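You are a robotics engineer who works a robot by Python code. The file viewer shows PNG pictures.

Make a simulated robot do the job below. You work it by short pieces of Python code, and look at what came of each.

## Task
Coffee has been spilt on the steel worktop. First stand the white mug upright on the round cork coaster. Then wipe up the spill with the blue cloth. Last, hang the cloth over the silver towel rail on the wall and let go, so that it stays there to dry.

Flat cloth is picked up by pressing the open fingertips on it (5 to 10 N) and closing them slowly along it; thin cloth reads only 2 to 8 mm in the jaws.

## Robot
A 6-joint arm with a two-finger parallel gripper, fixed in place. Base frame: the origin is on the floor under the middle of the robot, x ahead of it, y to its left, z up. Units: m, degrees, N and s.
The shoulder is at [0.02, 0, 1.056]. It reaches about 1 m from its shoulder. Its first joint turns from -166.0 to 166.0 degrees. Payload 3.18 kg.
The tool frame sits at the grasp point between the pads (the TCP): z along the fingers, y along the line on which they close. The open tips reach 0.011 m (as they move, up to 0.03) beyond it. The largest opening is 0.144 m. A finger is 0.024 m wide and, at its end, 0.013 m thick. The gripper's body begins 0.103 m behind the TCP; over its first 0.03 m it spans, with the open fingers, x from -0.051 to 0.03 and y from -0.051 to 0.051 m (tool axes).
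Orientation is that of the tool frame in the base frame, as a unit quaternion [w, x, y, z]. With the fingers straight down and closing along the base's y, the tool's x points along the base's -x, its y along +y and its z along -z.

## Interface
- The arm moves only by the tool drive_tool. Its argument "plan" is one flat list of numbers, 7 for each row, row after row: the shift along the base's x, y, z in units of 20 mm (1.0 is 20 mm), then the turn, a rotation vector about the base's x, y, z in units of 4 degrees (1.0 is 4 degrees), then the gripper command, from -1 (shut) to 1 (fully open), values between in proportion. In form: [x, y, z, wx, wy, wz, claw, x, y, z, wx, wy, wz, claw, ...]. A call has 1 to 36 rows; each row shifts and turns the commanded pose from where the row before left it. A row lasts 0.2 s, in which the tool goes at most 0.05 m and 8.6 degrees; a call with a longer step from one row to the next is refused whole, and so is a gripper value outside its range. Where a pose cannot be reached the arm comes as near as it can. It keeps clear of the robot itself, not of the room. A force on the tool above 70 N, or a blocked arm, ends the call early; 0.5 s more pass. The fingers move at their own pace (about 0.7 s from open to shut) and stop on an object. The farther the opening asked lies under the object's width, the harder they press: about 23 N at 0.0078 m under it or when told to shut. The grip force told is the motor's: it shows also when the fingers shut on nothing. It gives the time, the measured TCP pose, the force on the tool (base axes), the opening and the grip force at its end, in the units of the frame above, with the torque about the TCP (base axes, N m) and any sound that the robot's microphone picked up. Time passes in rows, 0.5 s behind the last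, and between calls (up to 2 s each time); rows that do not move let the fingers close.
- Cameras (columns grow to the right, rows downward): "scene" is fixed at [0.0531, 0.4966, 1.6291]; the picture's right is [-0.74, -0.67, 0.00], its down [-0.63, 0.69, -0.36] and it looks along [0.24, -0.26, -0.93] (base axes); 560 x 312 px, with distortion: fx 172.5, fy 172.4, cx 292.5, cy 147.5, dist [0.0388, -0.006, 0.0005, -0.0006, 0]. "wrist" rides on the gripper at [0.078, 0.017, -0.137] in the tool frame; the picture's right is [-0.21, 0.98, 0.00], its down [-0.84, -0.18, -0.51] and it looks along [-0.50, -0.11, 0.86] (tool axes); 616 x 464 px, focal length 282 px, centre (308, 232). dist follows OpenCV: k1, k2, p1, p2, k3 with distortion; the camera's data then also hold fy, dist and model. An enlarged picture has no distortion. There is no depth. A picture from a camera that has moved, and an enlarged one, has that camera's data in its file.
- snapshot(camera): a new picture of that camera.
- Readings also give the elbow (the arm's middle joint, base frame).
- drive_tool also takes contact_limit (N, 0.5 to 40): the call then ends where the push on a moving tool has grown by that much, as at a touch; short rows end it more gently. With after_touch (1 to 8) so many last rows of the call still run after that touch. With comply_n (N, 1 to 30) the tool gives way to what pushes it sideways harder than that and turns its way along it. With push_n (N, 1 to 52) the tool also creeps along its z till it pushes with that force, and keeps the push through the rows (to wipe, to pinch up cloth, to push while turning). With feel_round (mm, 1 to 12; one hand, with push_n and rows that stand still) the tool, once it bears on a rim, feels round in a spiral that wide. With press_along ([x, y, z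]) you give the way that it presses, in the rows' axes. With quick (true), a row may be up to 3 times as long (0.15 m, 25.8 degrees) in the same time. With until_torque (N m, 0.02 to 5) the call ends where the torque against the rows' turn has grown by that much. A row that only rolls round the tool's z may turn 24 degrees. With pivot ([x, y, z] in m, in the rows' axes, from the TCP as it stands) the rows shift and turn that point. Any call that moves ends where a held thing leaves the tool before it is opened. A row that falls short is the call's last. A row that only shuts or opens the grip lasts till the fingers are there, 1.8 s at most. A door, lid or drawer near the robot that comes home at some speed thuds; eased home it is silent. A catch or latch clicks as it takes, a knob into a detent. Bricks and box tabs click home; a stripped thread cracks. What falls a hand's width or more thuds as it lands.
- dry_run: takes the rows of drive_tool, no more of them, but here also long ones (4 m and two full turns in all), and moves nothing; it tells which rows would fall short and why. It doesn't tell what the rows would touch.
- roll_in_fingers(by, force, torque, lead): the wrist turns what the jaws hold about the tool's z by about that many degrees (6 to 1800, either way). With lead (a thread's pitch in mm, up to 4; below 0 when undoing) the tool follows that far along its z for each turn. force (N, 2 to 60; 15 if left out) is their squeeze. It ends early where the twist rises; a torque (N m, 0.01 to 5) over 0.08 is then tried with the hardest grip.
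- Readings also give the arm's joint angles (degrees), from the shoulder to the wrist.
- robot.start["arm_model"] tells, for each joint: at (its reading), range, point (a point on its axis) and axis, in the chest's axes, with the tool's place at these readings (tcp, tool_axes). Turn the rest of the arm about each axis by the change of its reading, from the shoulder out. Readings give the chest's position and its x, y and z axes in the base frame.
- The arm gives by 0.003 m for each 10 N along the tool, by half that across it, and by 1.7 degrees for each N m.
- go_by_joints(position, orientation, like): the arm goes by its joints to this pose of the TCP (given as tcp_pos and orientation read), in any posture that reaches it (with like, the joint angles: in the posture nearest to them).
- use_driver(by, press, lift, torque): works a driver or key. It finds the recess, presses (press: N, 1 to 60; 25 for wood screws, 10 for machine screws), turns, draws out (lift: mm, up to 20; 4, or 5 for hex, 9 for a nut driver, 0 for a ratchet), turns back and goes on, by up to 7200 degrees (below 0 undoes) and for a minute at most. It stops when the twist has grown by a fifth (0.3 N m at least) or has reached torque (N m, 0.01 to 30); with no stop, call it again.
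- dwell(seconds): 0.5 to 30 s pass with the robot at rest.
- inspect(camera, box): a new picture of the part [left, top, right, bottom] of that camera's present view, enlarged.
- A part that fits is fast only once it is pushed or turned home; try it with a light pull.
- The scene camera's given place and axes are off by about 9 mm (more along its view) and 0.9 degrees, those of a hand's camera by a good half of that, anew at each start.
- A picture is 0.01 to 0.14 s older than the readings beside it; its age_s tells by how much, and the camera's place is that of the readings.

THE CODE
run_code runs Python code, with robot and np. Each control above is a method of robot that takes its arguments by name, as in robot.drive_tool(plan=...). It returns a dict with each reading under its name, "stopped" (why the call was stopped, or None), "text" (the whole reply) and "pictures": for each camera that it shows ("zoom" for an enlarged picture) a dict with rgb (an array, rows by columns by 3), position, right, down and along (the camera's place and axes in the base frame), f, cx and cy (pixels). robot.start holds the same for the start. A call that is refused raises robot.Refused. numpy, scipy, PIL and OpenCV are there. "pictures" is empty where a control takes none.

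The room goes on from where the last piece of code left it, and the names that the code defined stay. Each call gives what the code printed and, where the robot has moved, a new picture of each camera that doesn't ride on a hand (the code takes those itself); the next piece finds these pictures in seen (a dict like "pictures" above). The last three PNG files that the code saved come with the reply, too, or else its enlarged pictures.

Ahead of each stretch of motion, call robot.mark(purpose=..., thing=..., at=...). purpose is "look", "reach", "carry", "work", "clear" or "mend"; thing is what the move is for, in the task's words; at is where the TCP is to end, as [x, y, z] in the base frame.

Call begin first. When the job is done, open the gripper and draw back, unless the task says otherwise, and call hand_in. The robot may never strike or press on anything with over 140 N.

Request:
begin()

```text
The code runs in /workdir/runs/start0.
time: 0.0
tcp_pos: [0.4389, -0.0126, 0.9563]
orientation: [0.0, 0.0, 1.0, -0.001]
contact_force: [-0.1, -0.1, -0.6]
torque: [-0.02, -0.01, -0.02]
opening: 0.1435
grip_force: 0.1
joint angles: [1.7, 16.1, 0.0, 116.8, 0.0, 47.1, -1.7]
elbow: [0.167, -0.0062, 1.4245]
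chest position: [0.0012, 0.0002, 1.0572]
chest axes: [[1.0, 0.0, 0.0], [0.0, 1.0, 0.0], [0.0, 0.0, 1.0]]
at 0 s; pictures: scene
```

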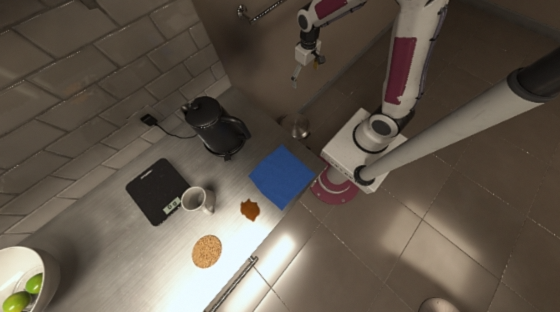

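```python
from PIL import Image
import json
print({k:(v if k not in('pictures',) else {c:{kk:(vv if kk!='rgb' else vv.shape) for kk,vv in p.items()} for c,p in v.items()}) for k,v in robot.start.items()})
def save(p,name,scale=1):
    im=Image.fromarray(p['rgb'])
    if scale!=1: im=im.resize((int(im.width*scale),int(im.height*scale)),Image.LANCZOS)
    im.save(name)
s=robot.snapshot(camera='scene')['pictures']['scene']
save(s,'scene.png',3)
w=robot.snapshot(camera='wrist')['pictures']['wrist']
save(w,'wrist.png',2)
print({k:v for k,v in w.items() if k!='rgb'})
```

```text
{'stopped': None, 'text': 'time: 0.0\ntcp_pos: [0.4389, -0.0126, 0.9563]\norientation: [0.0, 0.0, 1.0, -0.001]\ncontact_force: [-0.1, -0.1, -0.6]\ntorque: [-0.02, -0.01, -0.02]\nopening: 0.1435\ngrip_force: 0.1\njoint angles: [1.7, 16.1, 0.0, 116.8, 0.0, 47.1, -1.7]\nelbow: [0.167, -0.0062, 1.4245]\nchest position: [0.0012, 0.0002, 1.0572]\nchest axes: [[1.0, 0.0, 0.0], [0.0, 1.0, 0.0], [0.0, 0.0, 1.0]]', 'time': 0.0, 'tcp_pos': [0.4389, -0.0126, 0.9563], 'orientation': [0.0, 0.0, 1.0, -0.001], 'contact_force': [-0.1, -0.1, -0.6], 'torque': [-0.02, -0.01, -0.02], 'opening': 0.1435, 'grip_force': 0.1, 'joint angles': [1.7, 16.1, 0.0, 116.8, 0.0, 47.1, -1.7], 'elbow': [0.167, -0.0062, 1.4245], 'chest position': [0.0012, 0.0002, 1.0572], 'chest axes': [[1.0, 0.0, 0.0], [0.0, 1.0, 0.0], [0.0, 0.0, 1.0]], 'pictures': {'scene': {'position': array([0.0531, 0.4966, 1.6291]), 'right': array([-0.7385, -0.6742,  0.    ]), 'down': array([-0.6297,  0.6898, -0.3573]), 'along': array([ 0.2409, -0.2639, -0.934 ]), 'f': 172.5, 'cx': 292.5, 'cy': 147.5, 'fy': 172.4, 'dist': array([ 0.0388, -0.006 ,  0.0005, -0.0006,  0.    ]), 'model': 'radial', 'age_s': 0.124, 'rgb': (312, 560, 3)}, 'wrist': {'position': array([0.3601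, 0.0035, 1.0924]), 'right': array([ 0.2093,  0.9779, -0.    ]), 'down': array([ 0.8429, -0.1804,  0.507 ]), 'along': array([ 0.4958, -0.1061, -0.8619]), 'f': 282.2, 'cx': 308.0, 'cy': 232.0, 'age_s': 0.107, 'rgb': (464, 616, 3)}}, 'arm_model': {'at': [1.69, 16.14, 0.0, 116.76, -0.01, 47.1, -1.69], 'range': [[-164.0, 164.0], [-84.0, 118.0], [0.0, 0.0], [2.0, 147.0], [-164.0, 164.0], [-115.0, 55.0], [-172.0, 172.0]], 'point': [[0.02, 0.0, -0.1684], [0.02, 0.0, 0.0], [0.0528, -0.001, 0.1134], [0.1661, -0.0043, 0.3673], [0.271, -0.0074, 0.3221], [0.4385, -0.0124, 0.1663], [0.4385, -0.0124, 0.0963]], 'axis': [[0.0, 0.0, -1.0], [0.0295, 0.9996, 0.0], [0.0, 0.0, 0.0], [0.0295, 0.9996, 0.0], [0.7322, -0.0216, -0.6807], [0.0294, 0.9996, -0.0001], [0.0, -0.0001, -1.0]], 'slides': [False, False, False, False, False, False, False], 'tcp': [0.4385, -0.0124, -0.0997], 'tool_axes': [[-1.0, 0.0, 0.0], [0.0, 1.0, -0.0001], [0.0, -0.0001, -1.0]]}}
{'position': array([0.3601, 0.0035, 1.0924]), 'right': array([ 0.2093,  0.9779, -0.    ]), 'down': array([ 0.8429, -0.1804,  0.507 ]), 'along': array([ 0.4958, -0.1061, -0.8619]), 'f': 282.2, 'cx': 308.0, 'cy': 232.0, 'age_s': 0.107}
at 0 s; pictures: scene.png, wrist.png
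```

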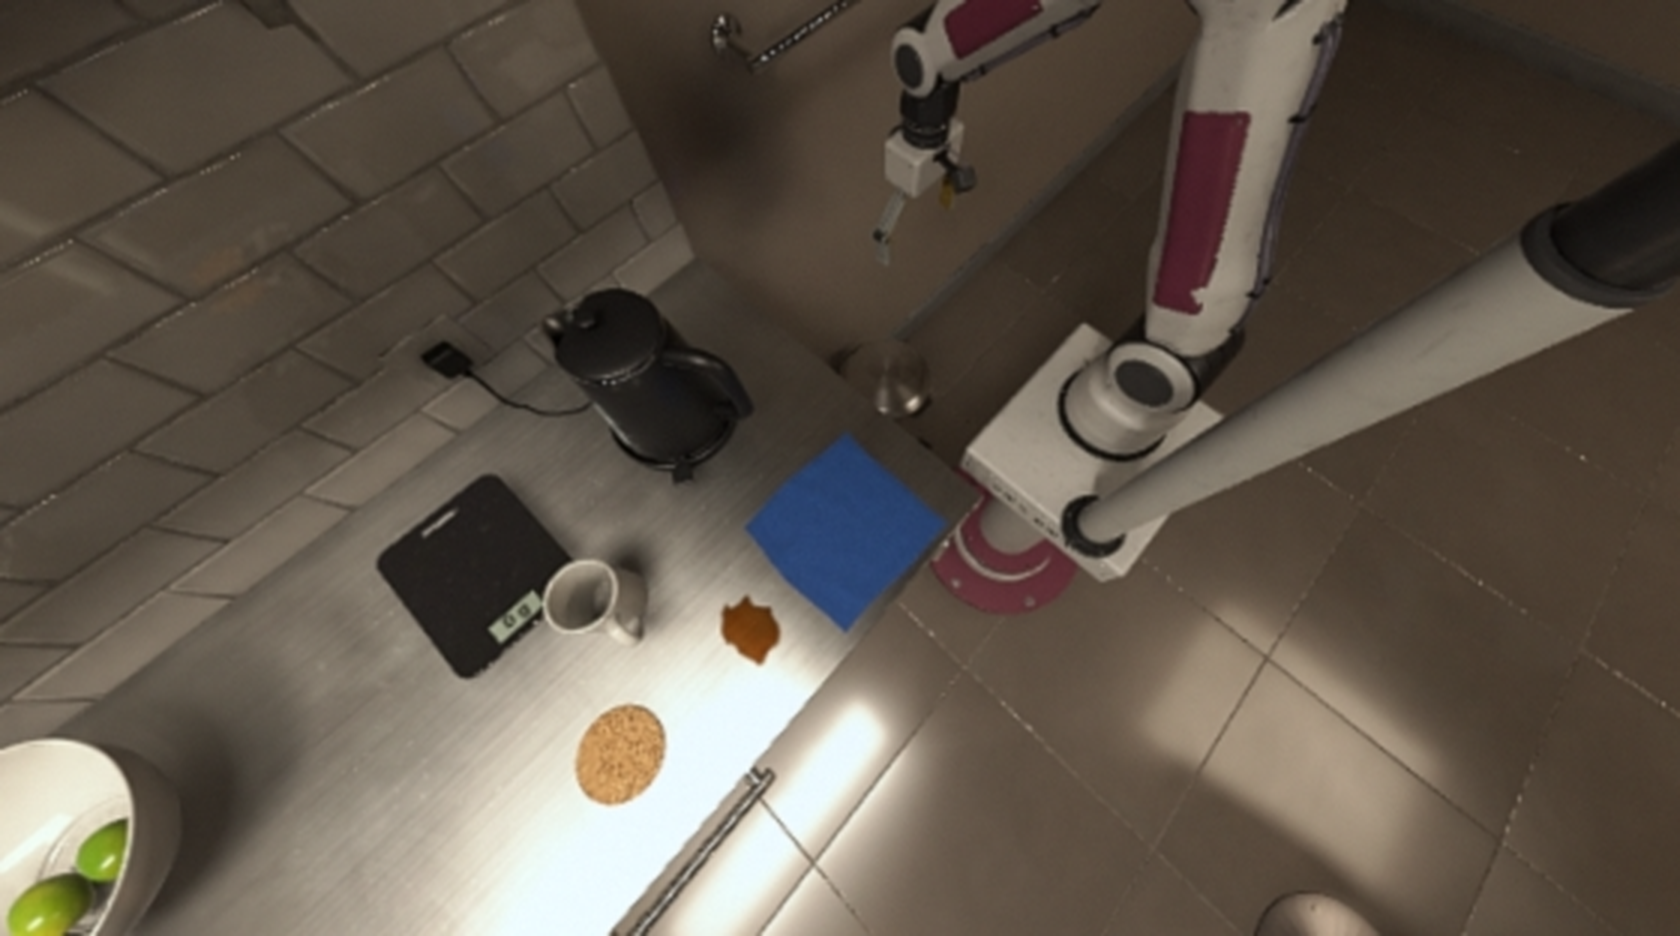

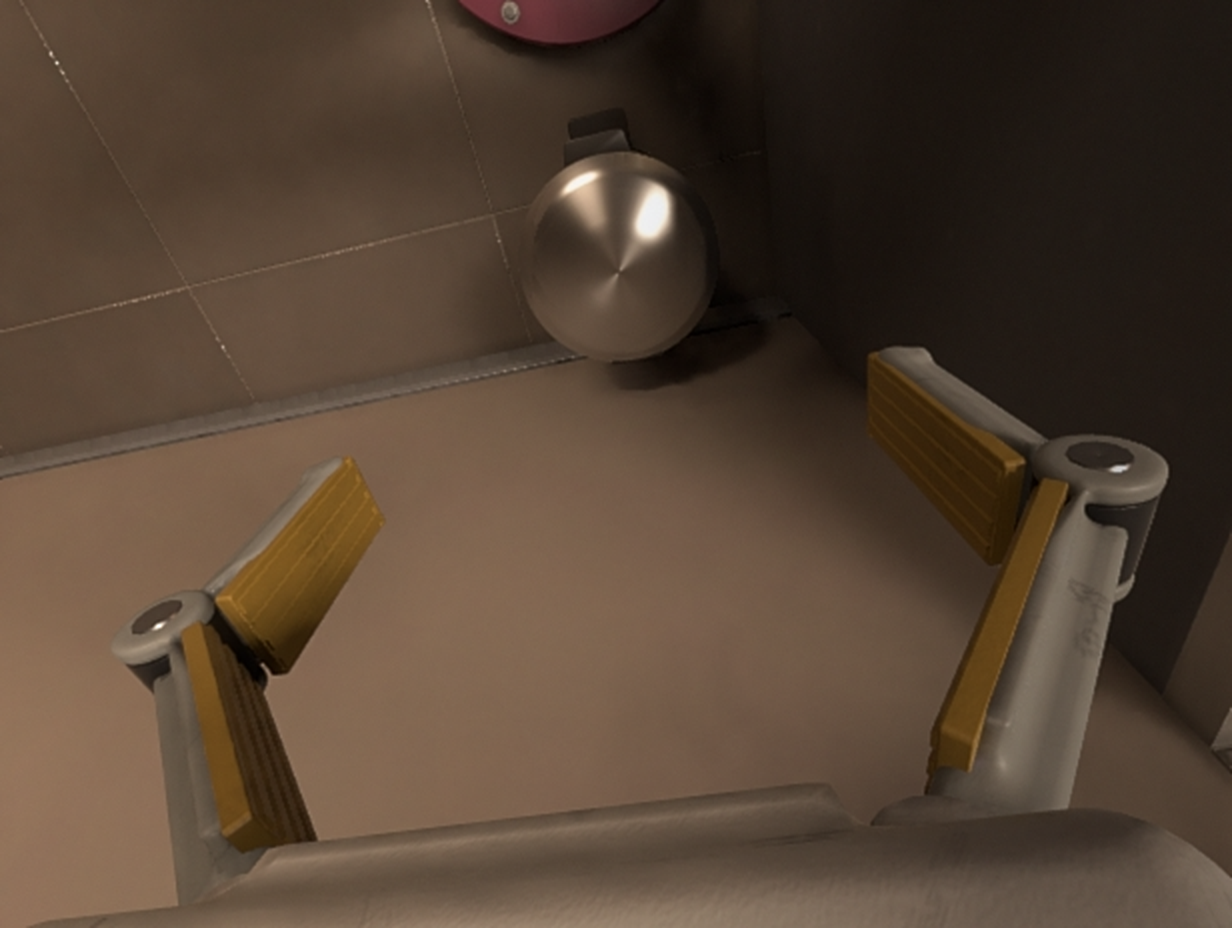

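```python
Z={}
for n,b in dict(mug=[170,170,240,230],cloth=[230,135,330,230],rail=[220,0,340,90]).items():
    r=robot.inspect(camera='scene',box=b)
    Z[n]=r['pictures']['zoom']
    print(n,{k:(v if k!='rgb' else v.shape) for k,v in Z[n].items()})
    save(Z[n],n+'.png')
```

```text
mug {'position': array([0.0531, 0.4966, 1.6291]), 'right': array([-0.7385, -0.6742,  0.    ]), 'down': array([-0.6297,  0.6898, -0.3573]), 'along': array([ 0.2409, -0.2639, -0.934 ]), 'f': 905.2, 'cx': 731.2, 'cy': -115.9, 'age_s': 0.124, 'rgb': (312, 560, 3)}
cloth {'position': array([0.0531, 0.4966, 1.6291]), 'right': array([-0.7385, -0.6742,  0.    ]), 'down': array([-0.6297,  0.6898, -0.3573]), 'along': array([ 0.2409, -0.2639, -0.934 ]), 'f': 570.4, 'cx': 320.7, 'cy': 41.2, 'age_s': 0.124, 'rgb': (312, 560, 3)}
rail {'position': array([0.0531, 0.4966, 1.6291]), 'right': array([-0.7385, -0.6742,  0.    ]), 'down': array([-0.6297,  0.6898, -0.3573]), 'along': array([ 0.2409, -0.2639, -0.934 ]), 'f': 616.0, 'cx': 323.7, 'cy': 515.1, 'age_s': 0.124, 'rgb': (312, 560, 3)}
at 0 s; pictures: mug.png, cloth.png, rail.png
```

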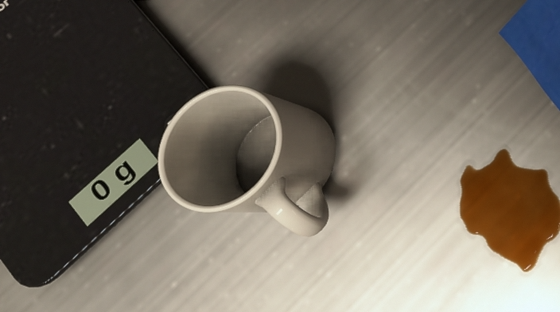

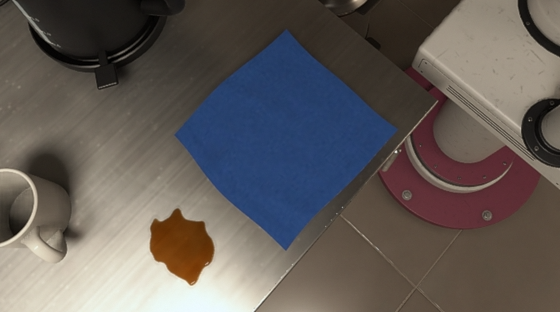

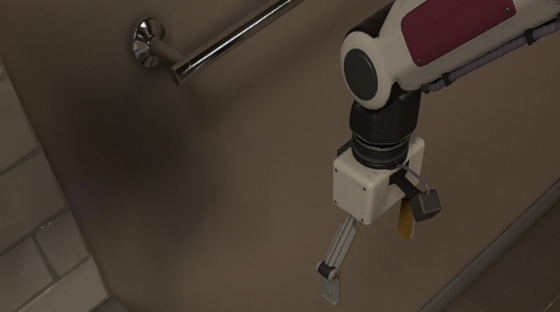

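```python
import cv2
from scipy.spatial.transform import Rotation as Rot
def ray(p,u,v):
    if 'dist' in p:
        K=np.array([[p['f'],0,p['cx']],[0,p.get('fy',p['f']),p['cy']],[0,0,1]])
        x,y=cv2.undistortPoints(np.array([[[u,v]]],float),K,np.array(p['dist']))[0,0]
    else:
        x=(u-p['cx'])/p['f'];y=(v-p['cy'])/p['f']
    d=np.array(p['along'])+x*np.array(p['right'])+y*np.array(p['down'])
    return np.array(p['position']),d/np.linalg.norm(d)
def hit(p,u,v,val,ax=2):
    o,d=ray(p,u,v);return o+d*(val-o[ax])/d[ax]
def proj(p,X):
    d=np.array(X)-p['position'];z=d@p['along'];x=d@p['right']/z;y=d@p['down']/z
    if 'dist' in p:
        k1,k2,p1,p2,k3=p['dist'];r2=x*x+y*y;f=1+k1*r2+k2*r2*r2
        x,y=x*f+2*p1*x*y+p2*(r2+2*x*x),y*f+p1*(r2+2*y*y)+2*p2*x*y
    return np.array([p['cx']+p['f']*x,p['cy']+p.get('fy',p['f'])*y])
def tri(obs):
    A=np.zeros((3,3));b=np.zeros(3)
    R=[ray(*o) for o in obs]
    for o,d in R:
        M=np.eye(3)-np.outer(d,d);A+=M;b+=M@o
    X=np.linalg.solve(A,b)
    return X,[np.linalg.norm(np.cross(X-o,d)) for o,d in R]
np.set_printoptions(precision=4,suppress=True)
print('wrist floor/wall',hit(w,0,460/2,0),hit(w,250/2,402/2,0),hit(w,550/2,342/2,0),hit(w,770/2,297/2,0), hit(w,765/2,150/2,0))
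print('scene floor/wall',hit(s,905/3,340/3,0),hit(s,1178/3,80/3,0))
for z in (0.75,0.8,0.85,0.9):
    print(z)
    for n,(u,v) in dict(corner=(985,493),back=(696,257),front=(760,765),coaster=(620,754),spill=(750,630),cl1=(848,434),cl2=(947,524),cl3=(846,631),cl4=(746,527),kettle=(670,420)).items():
        print('  ',n,hit(s,u/3,v/3,z))
```

```text
wrist floor/wall [ 0.69   -1.4759  0.    ] [ 0.6785 -0.8542  0.    ] [ 0.6852 -0.2005 -0.    ] [ 0.6877  0.2346 -0.    ] [0.4385 0.2445 0.    ]
scene floor/wall [ 0.6689 -0.3266  0.    ] [ 0.6508 -2.1435  0.    ]
0.75
   corner [0.0771 0.1913 0.75  ]
   back [0.8388 0.1971 0.75  ]
   front [0.068  0.7326 0.75  ]
   coaster [0.2292 0.8581 0.75  ]
   spill [0.2144 0.6198 0.75  ]
   cl1 [0.3309 0.2723 0.75  ]
   cl2 [0.0911 0.2784 0.75  ]
   cl3 [0.1005 0.5188 0.75  ]
   cl4 [0.3414 0.5134 0.75  ]
   kettle [0.5913 0.4724 0.75  ]
0.8
   corner [0.0757 0.2086 0.8   ]
   back [0.7941 0.2141 0.8   ]
   front [0.0671 0.7192 0.8   ]
   coaster [0.2192 0.8375 0.8   ]
   spill [0.2052 0.6128 0.8   ]
   cl1 [0.3151 0.2851 0.8   ]
   cl2 [0.0889 0.2908 0.8   ]
   cl3 [0.0978 0.5175 0.8   ]
   cl4 [0.325  0.5124 0.8   ]
   kettle [0.5607 0.4738 0.8   ]
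0.85
   corner [0.0743 0.226  0.85  ]
   back [0.7494 0.2312 0.85  ]
   front [0.0663 0.7058 0.85  ]
   coaster [0.2092 0.8169 0.85  ]
   spill [0.196  0.6058 0.85  ]
   cl1 [0.2993 0.2978 0.85  ]
   cl2 [0.0868 0.3032 0.85  ]
   cl3 [0.0951 0.5163 0.85  ]
   cl4 [0.3086 0.5115 0.85  ]
   kettle [0.53   0.4752 0.85  ]
0.9
   corner [0.073  0.2434 0.9   ]
   back [0.7048 0.2482 0.9   ]
   front [0.0654 0.6924 0.9   ]
   coaster [0.1992 0.7964 0.9   ]
   spill [0.1868 0.5988 0.9   ]
   cl1 [0.2835 0.3106 0.9   ]
   cl2 [0.0846 0.3156 0.9   ]
   cl3 [0.0924 0.515  0.9   ]
   cl4 [0.2922 0.5105 0.9   ]
   kettle [0.4994 0.4766 0.9   ]
at 0 s; pictures: none, as the robot has not moved
```

```python
for n,b in dict(rail2=[232,0,288,31],coaster=[180,228,236,274],kettle=[170,85,260,170]).items():
    r=robot.inspect(camera='scene',box=b)
    Z[n]=r['pictures']['zoom']
    save(Z[n],n+'.png',2)
for xw in (0.69,0.70,0.71):
    F=hit(Z['rail'],146,42,xw,0);print('flange',F, 'bar end', hit(Z['rail'],180,70,F[2],2),hit(Z['rail'],180,70,F[1],1),'bar',hit(Z['rail'],290,0,F[2],2))
for z in (0.7,0.75,0.8): print('post',hit(s,1095/3,525/3,z), 'robot base',hit(s,1117/3,405/3,z))
m=Z['mug']
rim=[(158,162),(166,128),(190,100),(228,86),(262,95),(282,130),(275,170),(248,200),(205,212),(172,197)]
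def fitc(P):
    P=np.array(P)[:,:2];A=np.c_[2*P,np.ones(len(P))];x=np.linalg.lstsq(A,(P**2).sum(1),rcond=None)[0];r=np.sqrt(x[2]+x[:2]@x[:2]);return x[:2],r,np.std(np.linalg.norm(P-x[:2],axis=1))
for z in (0.98,0.99,1.0,1.01): print(z,fitc([hit(m,*q,z) for q in rim]), hit(m,272,198,z-0.015),hit(m,305,228,z-0.04))
print([hit(m,*q,0.90) for q in [(335,145),(330,125),(331,175)]])
```

```text
flange [0.69   0.0896 1.181 ] bar end [0.6287 0.0955 1.181 ] [0.6372 0.0896 1.1744] bar [ 0.6229 -0.0704  1.181 ]
flange [0.7    0.0832 1.174 ] bar end [0.6377 0.0892 1.174 ] [0.6463 0.0832 1.1673] bar [ 0.6319 -0.0793  1.174 ]
flange [0.71   0.0768 1.167 ] bar end [0.6468 0.0829 1.167 ] [0.6555 0.0768 1.1602] bar [ 0.6408 -0.0882  1.167 ]
post [-0.1036  0.0875  0.7   ] robot base [-0.0012 -0.1411  0.7   ]
post [-0.0951  0.1095  0.75  ] robot base [ 0.0018 -0.1068  0.75  ]
post [-0.0867  0.1315  0.8   ] robot base [ 0.0047 -0.0725  0.8   ]
0.98 (array([0.3496, 0.6949]), np.float64(0.04228310442098229), np.float64(0.000391491815837303)) [0.3024 0.6958 0.965 ] [0.2782 0.6999 0.94  ]
0.99 (array([0.3451, 0.6918]), np.float64(0.04163169316815654), np.float64(0.0003854605137908132)) [0.2987 0.6928 0.975 ] [0.2749 0.697  0.95  ]
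1.0 (array([0.3405, 0.6888]), np.float64(0.04098028191532754), np.float64(0.00037942921174431563)) [0.2949 0.6898 0.985 ] [0.2716 0.694  0.96  ]
1.01 (array([0.3359, 0.6857]), np.float64(0.04032887066250203), np.float64(0.0003733979096978277)) [0.2912 0.6868 0.995 ] [0.2684 0.6911 0.97  ]
[array([0.3221, 0.6583, 0.9   ]), array([0.3369, 0.6514, 0.9   ]), array([0.3069, 0.6745, 0.9   ])]
at 0 s; pictures: rail2.png, coaster.png, kettle.png
```

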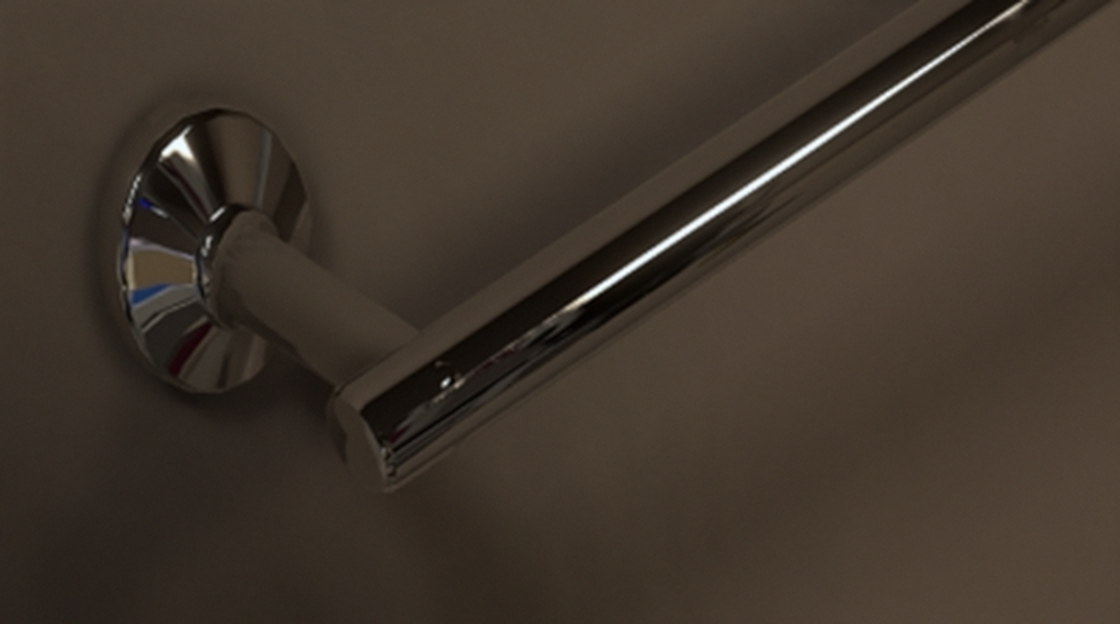

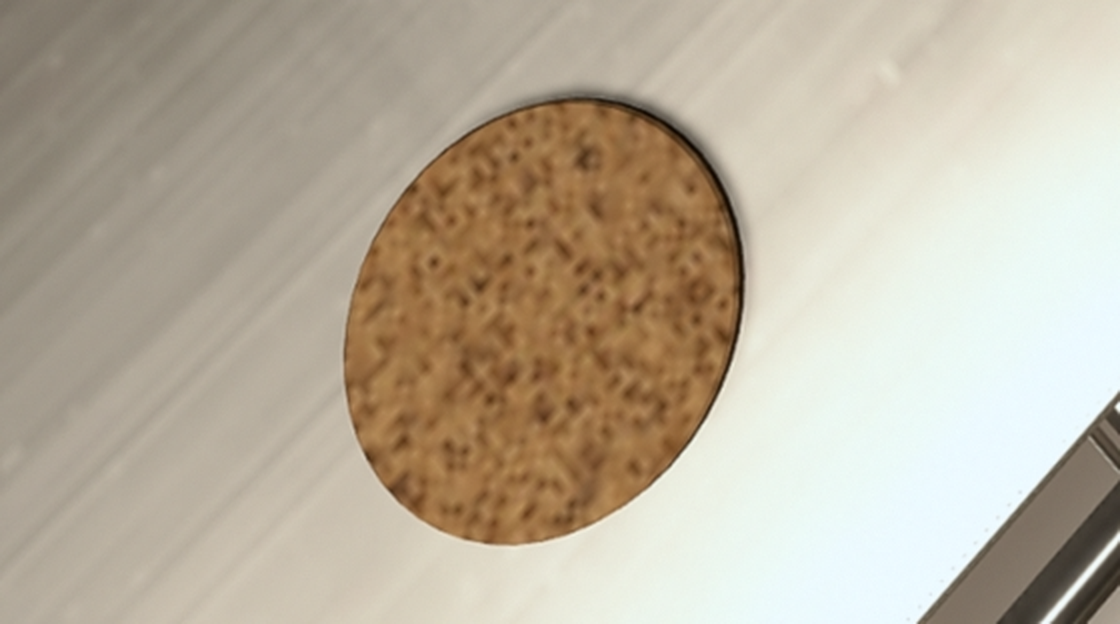

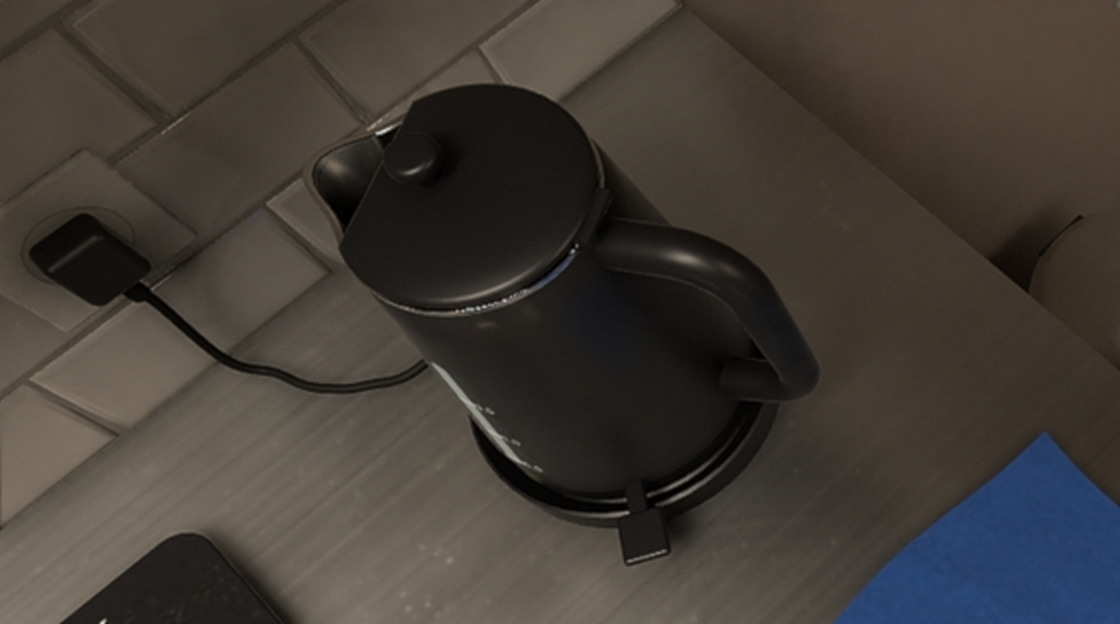

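```python
from scipy.optimize import least_squares
from scipy.interpolate import CubicSpline, PchipInterpolator
from scipy.spatial.transform import Slerp
AM=robot.start['arm_model'];CH=np.array([0,0,1.056])
def fk(q):
    R=np.eye(3);t=np.zeros(3);pts=[]
    for i in range(7):
        a=np.array(AM['axis'][i]);p=np.array(AM['point'][i])
        pts.append(R@p+t+CH)
        if np.linalg.norm(a)<.5: continue
        Ri=Rot.from_rotvec(a/np.linalg.norm(a)*np.radians(q[i]-AM['at'][i])).as_matrix()
        t=R@(p-Ri@p)+t;R=R@Ri
    return R@np.array(AM['tcp'])+t+CH,R@np.array(AM['tool_axes']).T,pts
idx=[0,1,3,4,5,6];RG=np.array(AM['range'])
def ik(P,R,q0):
    def f(x):
        q=np.zeros(7);q[idx]=x;p,r,_=fk(q)
        return np.r_[(p-P)*5,Rot.from_matrix(r@R.as_matrix().T).as_rotvec()]
    x0=np.clip(np.array(q0)[idx],RG[idx,0]+.1,RG[idx,1]-.1)
    so=least_squares(f,x0,bounds=(RG[idx,0],RG[idx,1]));q=np.zeros(7);q[idx]=so.x
    return q.round(1),round(float(np.linalg.norm(so.fun)),4)
R0=Rot.from_matrix(np.diag([-1.,1,-1]))
def ori(head,lean,roll=0):
    # fingers lean by `lean` toward heading `head`; roll = yaw of the hand before leaning, relative to heading
    return Rot.from_euler('z',head,degrees=True)*Rot.from_euler('y',-lean,degrees=True)*Rot.from_euler('z',roll,degrees=True)*R0
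q0=[-65,45,0,70,0,30,0]
for h in (15,25,35):
    for l in (35,45,55):
        R=ori(h,l);P=np.array([.345,.692,.965]);z=R.apply([0,0,1])
        print('mug',h,l,ik(P,R,q0),ik(P-.12*z,R,q0),ik(P+[0,0,.04],R,q0))
for h in (35,45,55,65):
    for l in (35,45,55):
        R=ori(h,l);P=np.array([.199,.796,.97]);z=R.apply([0,0,1])
        print('coaster',h,l,ik(P,R,q0),ik(P-.12*z,R,q0),ik(P+[0,0,.04],R,q0))
k=Z['kettle']
print(hit(k,310,197,.91),[hit(k,237,97,z) for z in (1.08,1.1,1.12)],hit(k,375,140,1.08),hit(k,402,190,.97),hit(k,322,278,.92))
print('scale',[hit(s,u/3,v/3,.92) for u,v in [(376,563),(492,473),(578,567),(466,681)]])
c=Z['coaster'];print(fitc([hit(c,u/2,v/2,.905) for u,v in [(345,360),(375,240),(460,138),(580,98),(680,140),(738,265),(700,405),(610,505),(505,544),(400,495)]]))
```

```text
mug 15 35 (array([-74.6,  53.5,   0. ,  56.5, -36.6,  55. ,  76.7]), 0.0272) (array([-79.3,  39.5,   0. ,  68. , -37.1,  55. ,  79.5]), 0.1127) (array([-74.4,  49.8,   0. ,  57.6, -35.9,  55. ,  74.9]), 0.0638)
mug 15 45 (array([-77.4,  53.2,   0. ,  61.8, -51.3,  53.4,  90.2]), 0.0) (array([-83.6,  39.9,   0. ,  73.7, -51. ,  55. ,  93.5]), 0.0691) (array([-77.3,  50.3,   0. ,  60.9, -49.3,  55. ,  86.5]), 0.0151)
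mug 15 55 (array([-79.8,  53.4,   0. ,  68. , -67.4,  53.4, 105.8]), 0.0) (array([-87.1,  40.5,   0. ,  81. , -65.9,  55. , 109.2]), 0.0741) (array([-79.8,  50.6,   0. ,  66.5, -64.6,  55. , 100.9]), 0.0021)
mug 25 35 (array([-73.4,  50.7,   0. ,  61.6, -35. ,  48.5,  67.6]), 0.0) (array([-78.2,  38.5,   0. ,  68.2, -33.9,  55. ,  68.4]), 0.0111) (array([-73.4,  49. ,   0. ,  58.2, -32.6,  52.8,  63.9]), 0.0)
mug 25 45 (array([-75.8,  48.7,   0. ,  71.2, -54.5,  42.4,  87. ]), 0.0) (array([-82.3,  36.1,   0. ,  80. , -51.9,  49.2,  87.6]), 0.0) (array([-75.8,  46.2,   0. ,  68.8, -50.5,  45.3,  81.4]), 0.0)
mug 25 55 (array([-78. ,  48.6,   0. ,  78. , -75.8,  42.5, 108.3]), 0.0) (array([-86.1,  36.3,   0. ,  89.3, -71.7,  49. , 109.3]), 0.0) (array([-78. ,  45.6,   0. ,  76.5, -71.1,  43.7, 101.9]), 0.0)
mug 35 35 (array([-71.7,  47.6,   0. ,  67.8, -32.3,  39.9,  57.3]), 0.0) (array([-75.7,  34.3,   0. ,  75.5, -31. ,  46.6,  57.6]), 0.0) (array([-71.7,  45.6,   0. ,  64.7, -29.4,  44.3,  53.4]), 0.0)
mug 35 45 (array([-73.7,  45.2,   0. ,  78.1, -56.9,  31.8,  82.1]), 0.0) (array([-79.3,  30.9,   0. ,  89.3, -54.2,  37.5,  82.3]), 0.0) (array([-73.7,  42.6,   0. ,  75.9, -50.9,  34.7,  74.9]), 0.0)
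mug 35 55 (array([-75.5,  45. ,   0. ,  85.6, -86.7,  32.2, 112.2]), 0.0) (array([-82.6,  30.7,   0. ,  99.7, -82.5,  37.6, 112.7]), 0.0) (array([-75.5,  41.8,   0. ,  84.2, -79.5,  32.8, 103.6]), 0.0)
coaster 35 35 (array([-85.4,  60. ,   0. ,  42.8, -31.9,  55. ,  63.2]), 0.0474) (array([-89.7,  44.8,   0. ,  57.4, -33.3,  55. ,  67.2]), 0.0969) (array([-85.3,  56.4,   0. ,  44.2, -31.4,  55. ,  61.8]), 0.0817)
coaster 35 45 (array([-87.9,  58.9,   0. ,  49.1, -46.3,  51.3,  76.2]), 0.0) (array([-93.9,  44.9,   0. ,  62.7, -47.2,  55. ,  80.8]), 0.0135) (array([-87.9,  57.4,   0. ,  45.5, -43.5,  55. ,  71.7]), 0.0001)
coaster 35 55 (array([-90. ,  57.3,   0. ,  58.7, -65.3,  47.6,  95. ]), 0.0) (array([-97.4,  44.4,   0. ,  72.6, -65. ,  53.2,  99.8]), 0.0) (array([-90. ,  54.9,   0. ,  56.7, -61.8,  49.6,  89.6]), 0.0)
coaster 45 35 (array([-84.1,  58.5,   0. ,  44.9, -27.5,  51.5,  51.7]), 0.0) (array([-88. ,  44. ,   0. ,  57.1, -28.4,  55. ,  54.5]), 0.0055) (array([-84.1,  56.8,   0. ,  42. , -26. ,  55. ,  49. ]), 0.0116)
coaster 45 45 (array([-86. ,  53.9,   0. ,  59.5, -46.7,  39.6,  70.9]), 0.0) (array([-91.3,  39.1,   0. ,  73.5, -47.8,  43.7,  75. ]), 0.0) (array([-86. ,  51.9,   0. ,  56.6, -42.8,  43.1,  65.7]), 0.0)
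coaster 45 55 (array([-87.8,  52.5,   0. ,  69. , -72.5,  35.7,  96.7]), 0.0) (array([-94.5,  37.8,   0. ,  85.3, -73.1,  40.6, 102.1]), 0.0) (array([-87.8,  49.8,   0. ,  67.2, -66.8,  37.3,  89.6]), 0.0)
coaster 55 35 (array([-82.2,  55. ,   0. ,  52.1, -22.5,  43.3,  39.7]), 0.0) (array([-85.2,  39.9,   0. ,  64.7, -23.3,  46.7,  41.9]), 0.0) (array([-82.2,  53.7,   0. ,  47.8, -20.6,  48.4,  36.8]), 0.0)
coaster 55 45 (array([-83.7,  50.6,   0. ,  66.3, -44.1,  29.2,  61.4]), 0.0) (array([-87.8,  34.5,   0. ,  81.9, -46.1,  32.1,  65.8]), 0.0) (array([-83.7,  48.4,   0. ,  63.6, -38.7,  32.8,  55.1]), 0.0)
coaster 55 55 (array([-85. ,  49.1,   0. ,  76. , -81.5,  24.5,  99. ]), 0.0) (array([-90.3,  33. ,   0. ,  94.4, -84. ,  28.4, 105.3]), 0.0) (array([-85. ,  46.2,   0. ,  74.3, -72. ,  25.5,  88.5]), 0.0)
coaster 65 35 (array([-80.1,  53. ,   0. ,  56.2, -14.2,  37.6,  23.8]), 0.0) (array([-81.8,  37.2,   0. ,  69.6, -14.9,  40.4,  25.3]), 0.0) (array([-80.1,  51.5,   0. ,  52.3, -12.7,  42.8,  21.9]), 0.0)
coaster 65 45 (array([-81. ,  48.6,   0. ,  70.4, -33.9,  20.4,  43.6]), 0.0) (array([-83.4,  31.6,   0. ,  87.1, -36.8,  21.8,  48. ]), 0.0) (array([-81. ,  46.2,   0. ,  67.9, -27.9,  24.6,  37.1]), 0.0)
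coaster 65 55 (array([-81.7,  47. ,   0. ,  80.3, -94.8,  13.7, 104.7]), 0.0) (array([ -84.9,   29.8,    0. ,  100.2, -101.3,   16.5,  113.5]), 0.0) (array([-81.7,  44. ,   0. ,  78.7, -76.1,  14.1,  85.5]), 0.0)
[0.4958 0.4711 0.91  ] [array([0.5308, 0.456 , 1.08  ]), array([0.5134, 0.4574, 1.1   ]), array([0.496 , 0.4589, 1.12  ])] [0.3915 0.3951 1.08  ] [0.3883 0.397  0.97  ] [0.3994 0.5281 0.92  ]
scale [array([0.6067, 0.8629, 0.92  ]), array([0.6056, 0.6957, 0.92  ]), array([0.4099, 0.6942, 0.92  ]), array([0.3962, 0.8635, 0.92  ])]
(array([0.1989, 0.7934]), np.float64(0.05083738309120671), np.float64(0.0006075588952690283))
at 0 s; pictures: none, as the robot has not moved
```

```python
ST={'r':robot.start}
def pose(r=None):
    r=r or ST['r'];q=r['orientation']
    return np.array(r['tcp_pos']),Rot.from_quat([q[1],q[2],q[3],q[0]])
def claw(op): return float(np.clip(op/0.144*2-1,-1,1))
def path(wps,g0,v=0.04,wv=7.0,start=None,nmin=3,ramp=0.25):
    # wps: list of (pos, Rot, claw); smooth path from the present pose
    P0,Rr=start or pose()
    Ps=np.array([P0]+[np.array(x[0],float) for x in wps]);Rs=Rot.concatenate([Rr]+[x[1] for x in wps]);Gs=[g0]+[x[2] for x in wps]
    d=[max(np.linalg.norm(Ps[i+1]-Ps[i])/v,np.degrees((Rs[i+1]*Rs[i].inv()).magnitude())/wv,1e-3) for i in range(len(wps))]
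    T=np.r_[0,np.cumsum(d)]
    fp=PchipInterpolator(T,Ps);fr=Slerp(T,Rs)
    n=max(nmin,int(np.ceil(T[-1]/(1-ramp))))
    while True:
        u=(np.arange(n)+.5)/n;sp=np.minimum(1,np.minimum(u,1-u)/ramp) if ramp>0 else np.ones(n)
        t=np.clip(np.r_[0,np.cumsum(sp)]/sp.sum()*T[-1],0,T[-1])
        P=fp(t);R=fr(t);G=np.interp(t,T,Gs)
        dp=np.diff(P,axis=0);dr=np.degrees((R[1:]*R[:-1].inv()).as_rotvec())
        if np.linalg.norm(dp,axis=1).max()<0.049 and np.linalg.norm(dr,axis=1).max()<8.4: break
        n+=1
    rows=np.c_[dp/0.02,dr/4,G[1:]]
    return rows,P,R
def show(r):
    print({k:r.get(k) for k in ('time','tcp_pos','orientation','contact_force','torque','opening','grip_force','joint angles','stopped')})
    ex=[l for l in r['text'].split('\n') if not l.startswith(('time','tcp_pos','orientation','contact_force','torque','opening','grip_force','joint','elbow','chest'))]
    if ex: print(ex)
def drive(rows,**kw):
    r=robot.drive_tool(plan=[float(x) for x in np.array(rows).ravel()],**kw);ST['r']=r;show(r);return r
def dry(rows): print(robot.dry_run(plan=[float(x) for x in np.array(rows).ravel()])['text'])
def chk(P,R,step=2):
    q=ST['r']['joint angles']
    for i in range(len(P)):
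        q,e=ik(P[i],R[i],q)
        if i%step==0 or i==len(P)-1: print(i,P[i],q,e)
def snap(cam,name=None,scale=2):
    p=robot.snapshot(camera=cam)['pictures'][cam]
    if name: save(p,name,scale)
    return p
def zoom(cam,box,name=None,scale=2):
    p=robot.inspect(camera=cam,box=[int(x) for x in box])['pictures']['zoom']
    if name: save(p,name,scale)
    return p
Rm=ori(30,40);G=np.array([.345,.692,.968]);zt=Rm.apply([0,0,1])
pre=G-.125*zt
rows,P,R=path([([.33,.15,1.03],ori(20,8,-10),1),([.25,.40,1.085],ori(35,24,-13),1),(pre,Rm,1)],1,v=0.045,ramp=0.2)
print(len(rows),pre);chk(P,R);dry(rows)
```

```text
21 [0.2754 0.6518 1.0638]
0 [ 0.4389 -0.0126  0.9563] [  1.6  16.2   0.  116.7  -0.2  47.1  -1.5] 0.0
2 [0.4262 0.0022 0.9649] [ -0.3  13.4   0.  119.    0.1  46.8  -0.8] 0.0
4 [0.3901 0.0485 0.9892] [ -7.1   5.8   0.  124.6   0.7  46.5   2.7] 0.0
6 [0.3463 0.1173 1.0189] [-19.9  -2.3   0.  128.5  -0.2  47.4  11.8] 0.0
8 [0.3109 0.1915 1.0431] [-34.8  -6.4   0.  128.6  -2.6  47.2  24.3] 0.0
10 [0.2769 0.2717 1.0665] [-50.6  -6.8   0.  125.7  -7.8  46.3  39.3] 0.0
12 [0.2538 0.3552 1.0824] [-63.1  -2.3   0.  119.6 -14.7  45.   52. ] 0.0
14 [0.2501 0.4392 1.0848] [-70.7   6.1   0.  111.3 -23.1  43.4  61.7] 0.0
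16 [0.2534 0.5247 1.0814] [-75.9  16.3   0.  100.2 -32.2  44.3  69.5] 0.0
18 [0.264  0.6045 1.0726] [-78.6  26.9   0.   87.6 -38.7  45.9  72.8] 0.0
20 [0.2739 0.6465 1.0649] [-79.2  33.1   0.   79.8 -41.4  46.9  73. ] 0.0
21 [0.2754 0.6518 1.0638] [-79.3  33.9   0.   78.7 -41.7  47.   72.9] 0.0
every row is in reach
at 0 s; pictures: scene
```

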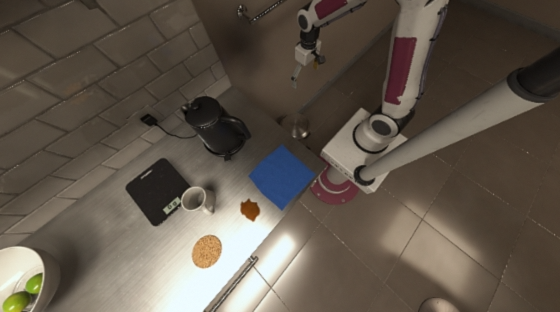

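```python
robot.mark(purpose='reach',thing='white mug',at=[float(x) for x in G])
r=drive(rows)
w1=snap('wrist','w1.png')
print({k:v for k,v in w1.items() if k!='rgb'})
```

```text
{'time': 4.7, 'tcp_pos': [0.2741, 0.6529, 1.0645], 'orientation': [0.331, -0.242, 0.908, 0.089], 'contact_force': [-0.7, 0.5, 0.3], 'torque': [-0.01, 0.0, 0.01], 'opening': 0.1435, 'grip_force': 0.0, 'joint angles': [-79.4, 33.9, 0.0, 78.5, -41.7, 47.3, 73.1], 'stopped': None}
{'position': array([0.1378, 0.5924, 1.1199]), 'right': array([-0.3461,  0.9285,  0.1347]), 'down': array([0.3671, 0.002 , 0.9301]), 'along': array([ 0.8633,  0.3714, -0.3416]), 'f': 282.2, 'cx': 308.0, 'cy': 232.0, 'age_s': 0.107}
at 5 s; pictures: scene, w1.png
```

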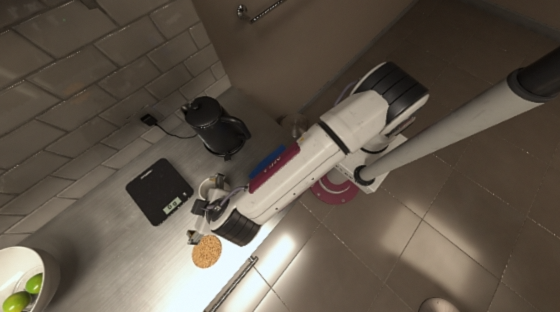

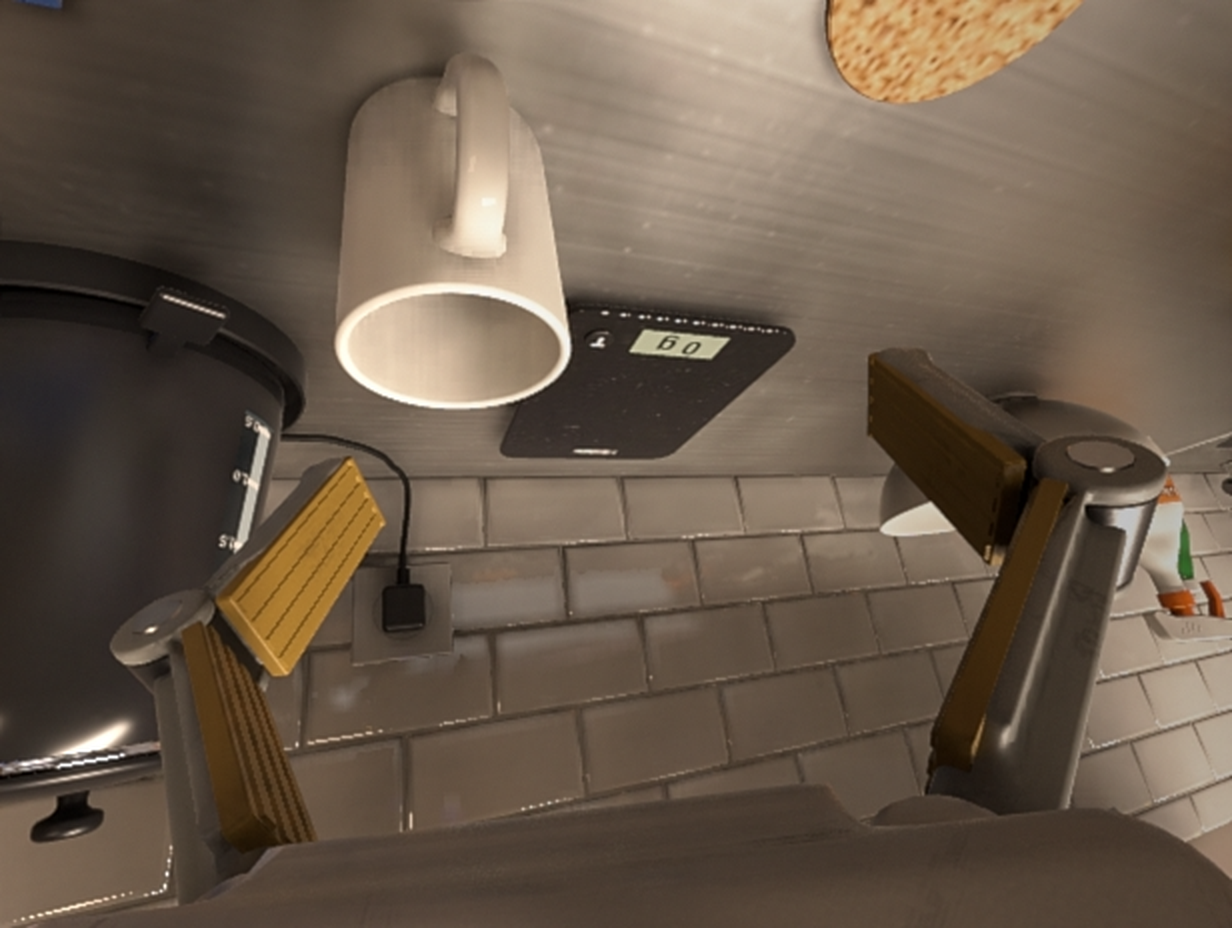

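```python
rimw=[(335,342),(352,310),(395,288),(450,282),(510,292),(555,320),(571,350),(553,383),(510,403),(460,409),(400,399),(355,376)]
for z in (0.98,0.985,0.99,0.995,1.0,1.005): print(z,fitc([hit(w1,u/2,v/2,z) for u,v in rimw]),fitc([hit(m,*q,z) for q in rim])[:2])
cw=[(829,5),(830,45),(845,80),(870,97),(905,101),(950,92),(1000,68),(1045,35),(1078,3)]
cs=[(345,360),(375,240),(460,138),(580,98),(680,140),(738,265),(700,405),(610,505),(505,544),(400,495)]
for z in (0.895,.9,.905,.91,.915): print(z,fitc([hit(w1,u/2,v/2,z) for u,v in cw]),fitc([hit(c,u/2,v/2,z) for u,v in cs])[:2])
print('display',tri([(w1,679/2,345/2),(m,113,182)]))
print('knob',tri([(w1,67/2,824/2),(k,411/2,157/2)]))
print('plug',tri([(w1,404/2,610/2),(k,97/2,266/2)]))
print('switch',tri([(w1,193/2,303/2),(k,647/2,559/2)]))
print('cloth corner',tri([(w1,62/2,9/2),(Z['cloth'],175,134)]))
print('socket corner',tri([(w1,353/2,665/2),(k,88/2,149/2)]))
print('wall line',[hit(w1,u/2,v/2,.9) for u,v in [(485,477),(830,476)]])
```

```text
0.98 (array([0.3619, 0.6214]), np.float64(0.05027504764017244), np.float64(0.0009386797712371252)) (array([0.3496, 0.6949]), np.float64(0.04228310442098229))
0.985 (array([0.3539, 0.6204]), np.float64(0.04847822678098294), np.float64(0.0009051315306639462)) (array([0.3474, 0.6934]), np.float64(0.04195739879457543))
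0.99 (array([0.3459, 0.6193]), np.float64(0.04668140592178751), np.float64(0.0008715832900908021)) (array([0.3451, 0.6918]), np.float64(0.04163169316815654))
0.995 (array([0.3379, 0.6183]), np.float64(0.044884585062598445), np.float64(0.0008380350495176146)) (array([0.3428, 0.6903]), np.float64(0.04130598754174682))
1.0 (array([0.3299, 0.6173]), np.float64(0.04308776420340879), np.float64(0.0008044868089444717)) (array([0.3405, 0.6888]), np.float64(0.04098028191532754))
1.005 (array([0.3219, 0.6162]), np.float64(0.041290943344213106), np.float64(0.0007709385683713064)) (array([0.3382, 0.6873]), np.float64(0.040654576288920316))
0.895 (array([0.2018, 0.7941]), np.float64(0.05513407936999592), np.float64(0.0002824337115257054)) (array([0.2009, 0.7975]), np.float64(0.05153945991887674))
0.9 (array([0.2004, 0.7896]), np.float64(0.05390833282998831), np.float64(0.00027615461611607203)) (array([0.1999, 0.7954]), np.float64(0.0511884215050411))
0.905 (array([0.199 , 0.7852]), np.float64(0.05268258628996737), np.float64(0.00026987552070644393)) (array([0.1989, 0.7934]), np.float64(0.05083738309120671))
0.91 (array([0.1975, 0.7807]), np.float64(0.05145683974995373), np.float64(0.00026359642529679567)) (array([0.1979, 0.7914]), np.float64(0.05048634467737469))
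0.915 (array([0.1961, 0.7762]), np.float64(0.05023109320993686), np.float64(0.00025731732988712176)) (array([0.1969, 0.7893]), np.float64(0.05013530626354731))
display (array([0.4162, 0.7756, 0.9239]), [np.float64(0.005455694807449059), np.float64(0.005455694807448701)])
knob (array([0.5014, 0.4635, 1.1517]), [np.float64(0.005400694606358347), np.float64(0.0054006946063585425)])
plug (array([0.6683, 0.6081, 1.0469]), [np.float64(0.004530841479944064), np.float64(0.00453084147994421)])
switch (array([0.3754, 0.5218, 0.9577]), [np.float64(0.005309493037225678), np.float64(0.005309493037225538)])
cloth corner (array([0.2817, 0.5094, 0.929 ]), [np.float64(0.0026886891641846934), np.float64(0.0026886891641847302)])
socket corner (array([0.6897, 0.5674, 1.0858]), [np.float64(0.004051517381043518), np.float64(0.004051517381043786)])
wall line [array([0.7335, 0.69  , 0.9   ]), array([0.7387, 1.18  , 0.9   ])]
at 5 s; pictures: none, as the robot has not moved
```

```python
m2=zoom('scene',[180,160,250,220],'m2.png')
s2=snap('scene','s2.png',3)
w2=snap('wrist','w2.png')
```

```text
at 5 s; pictures: m2.png, s2.png, w2.png
```

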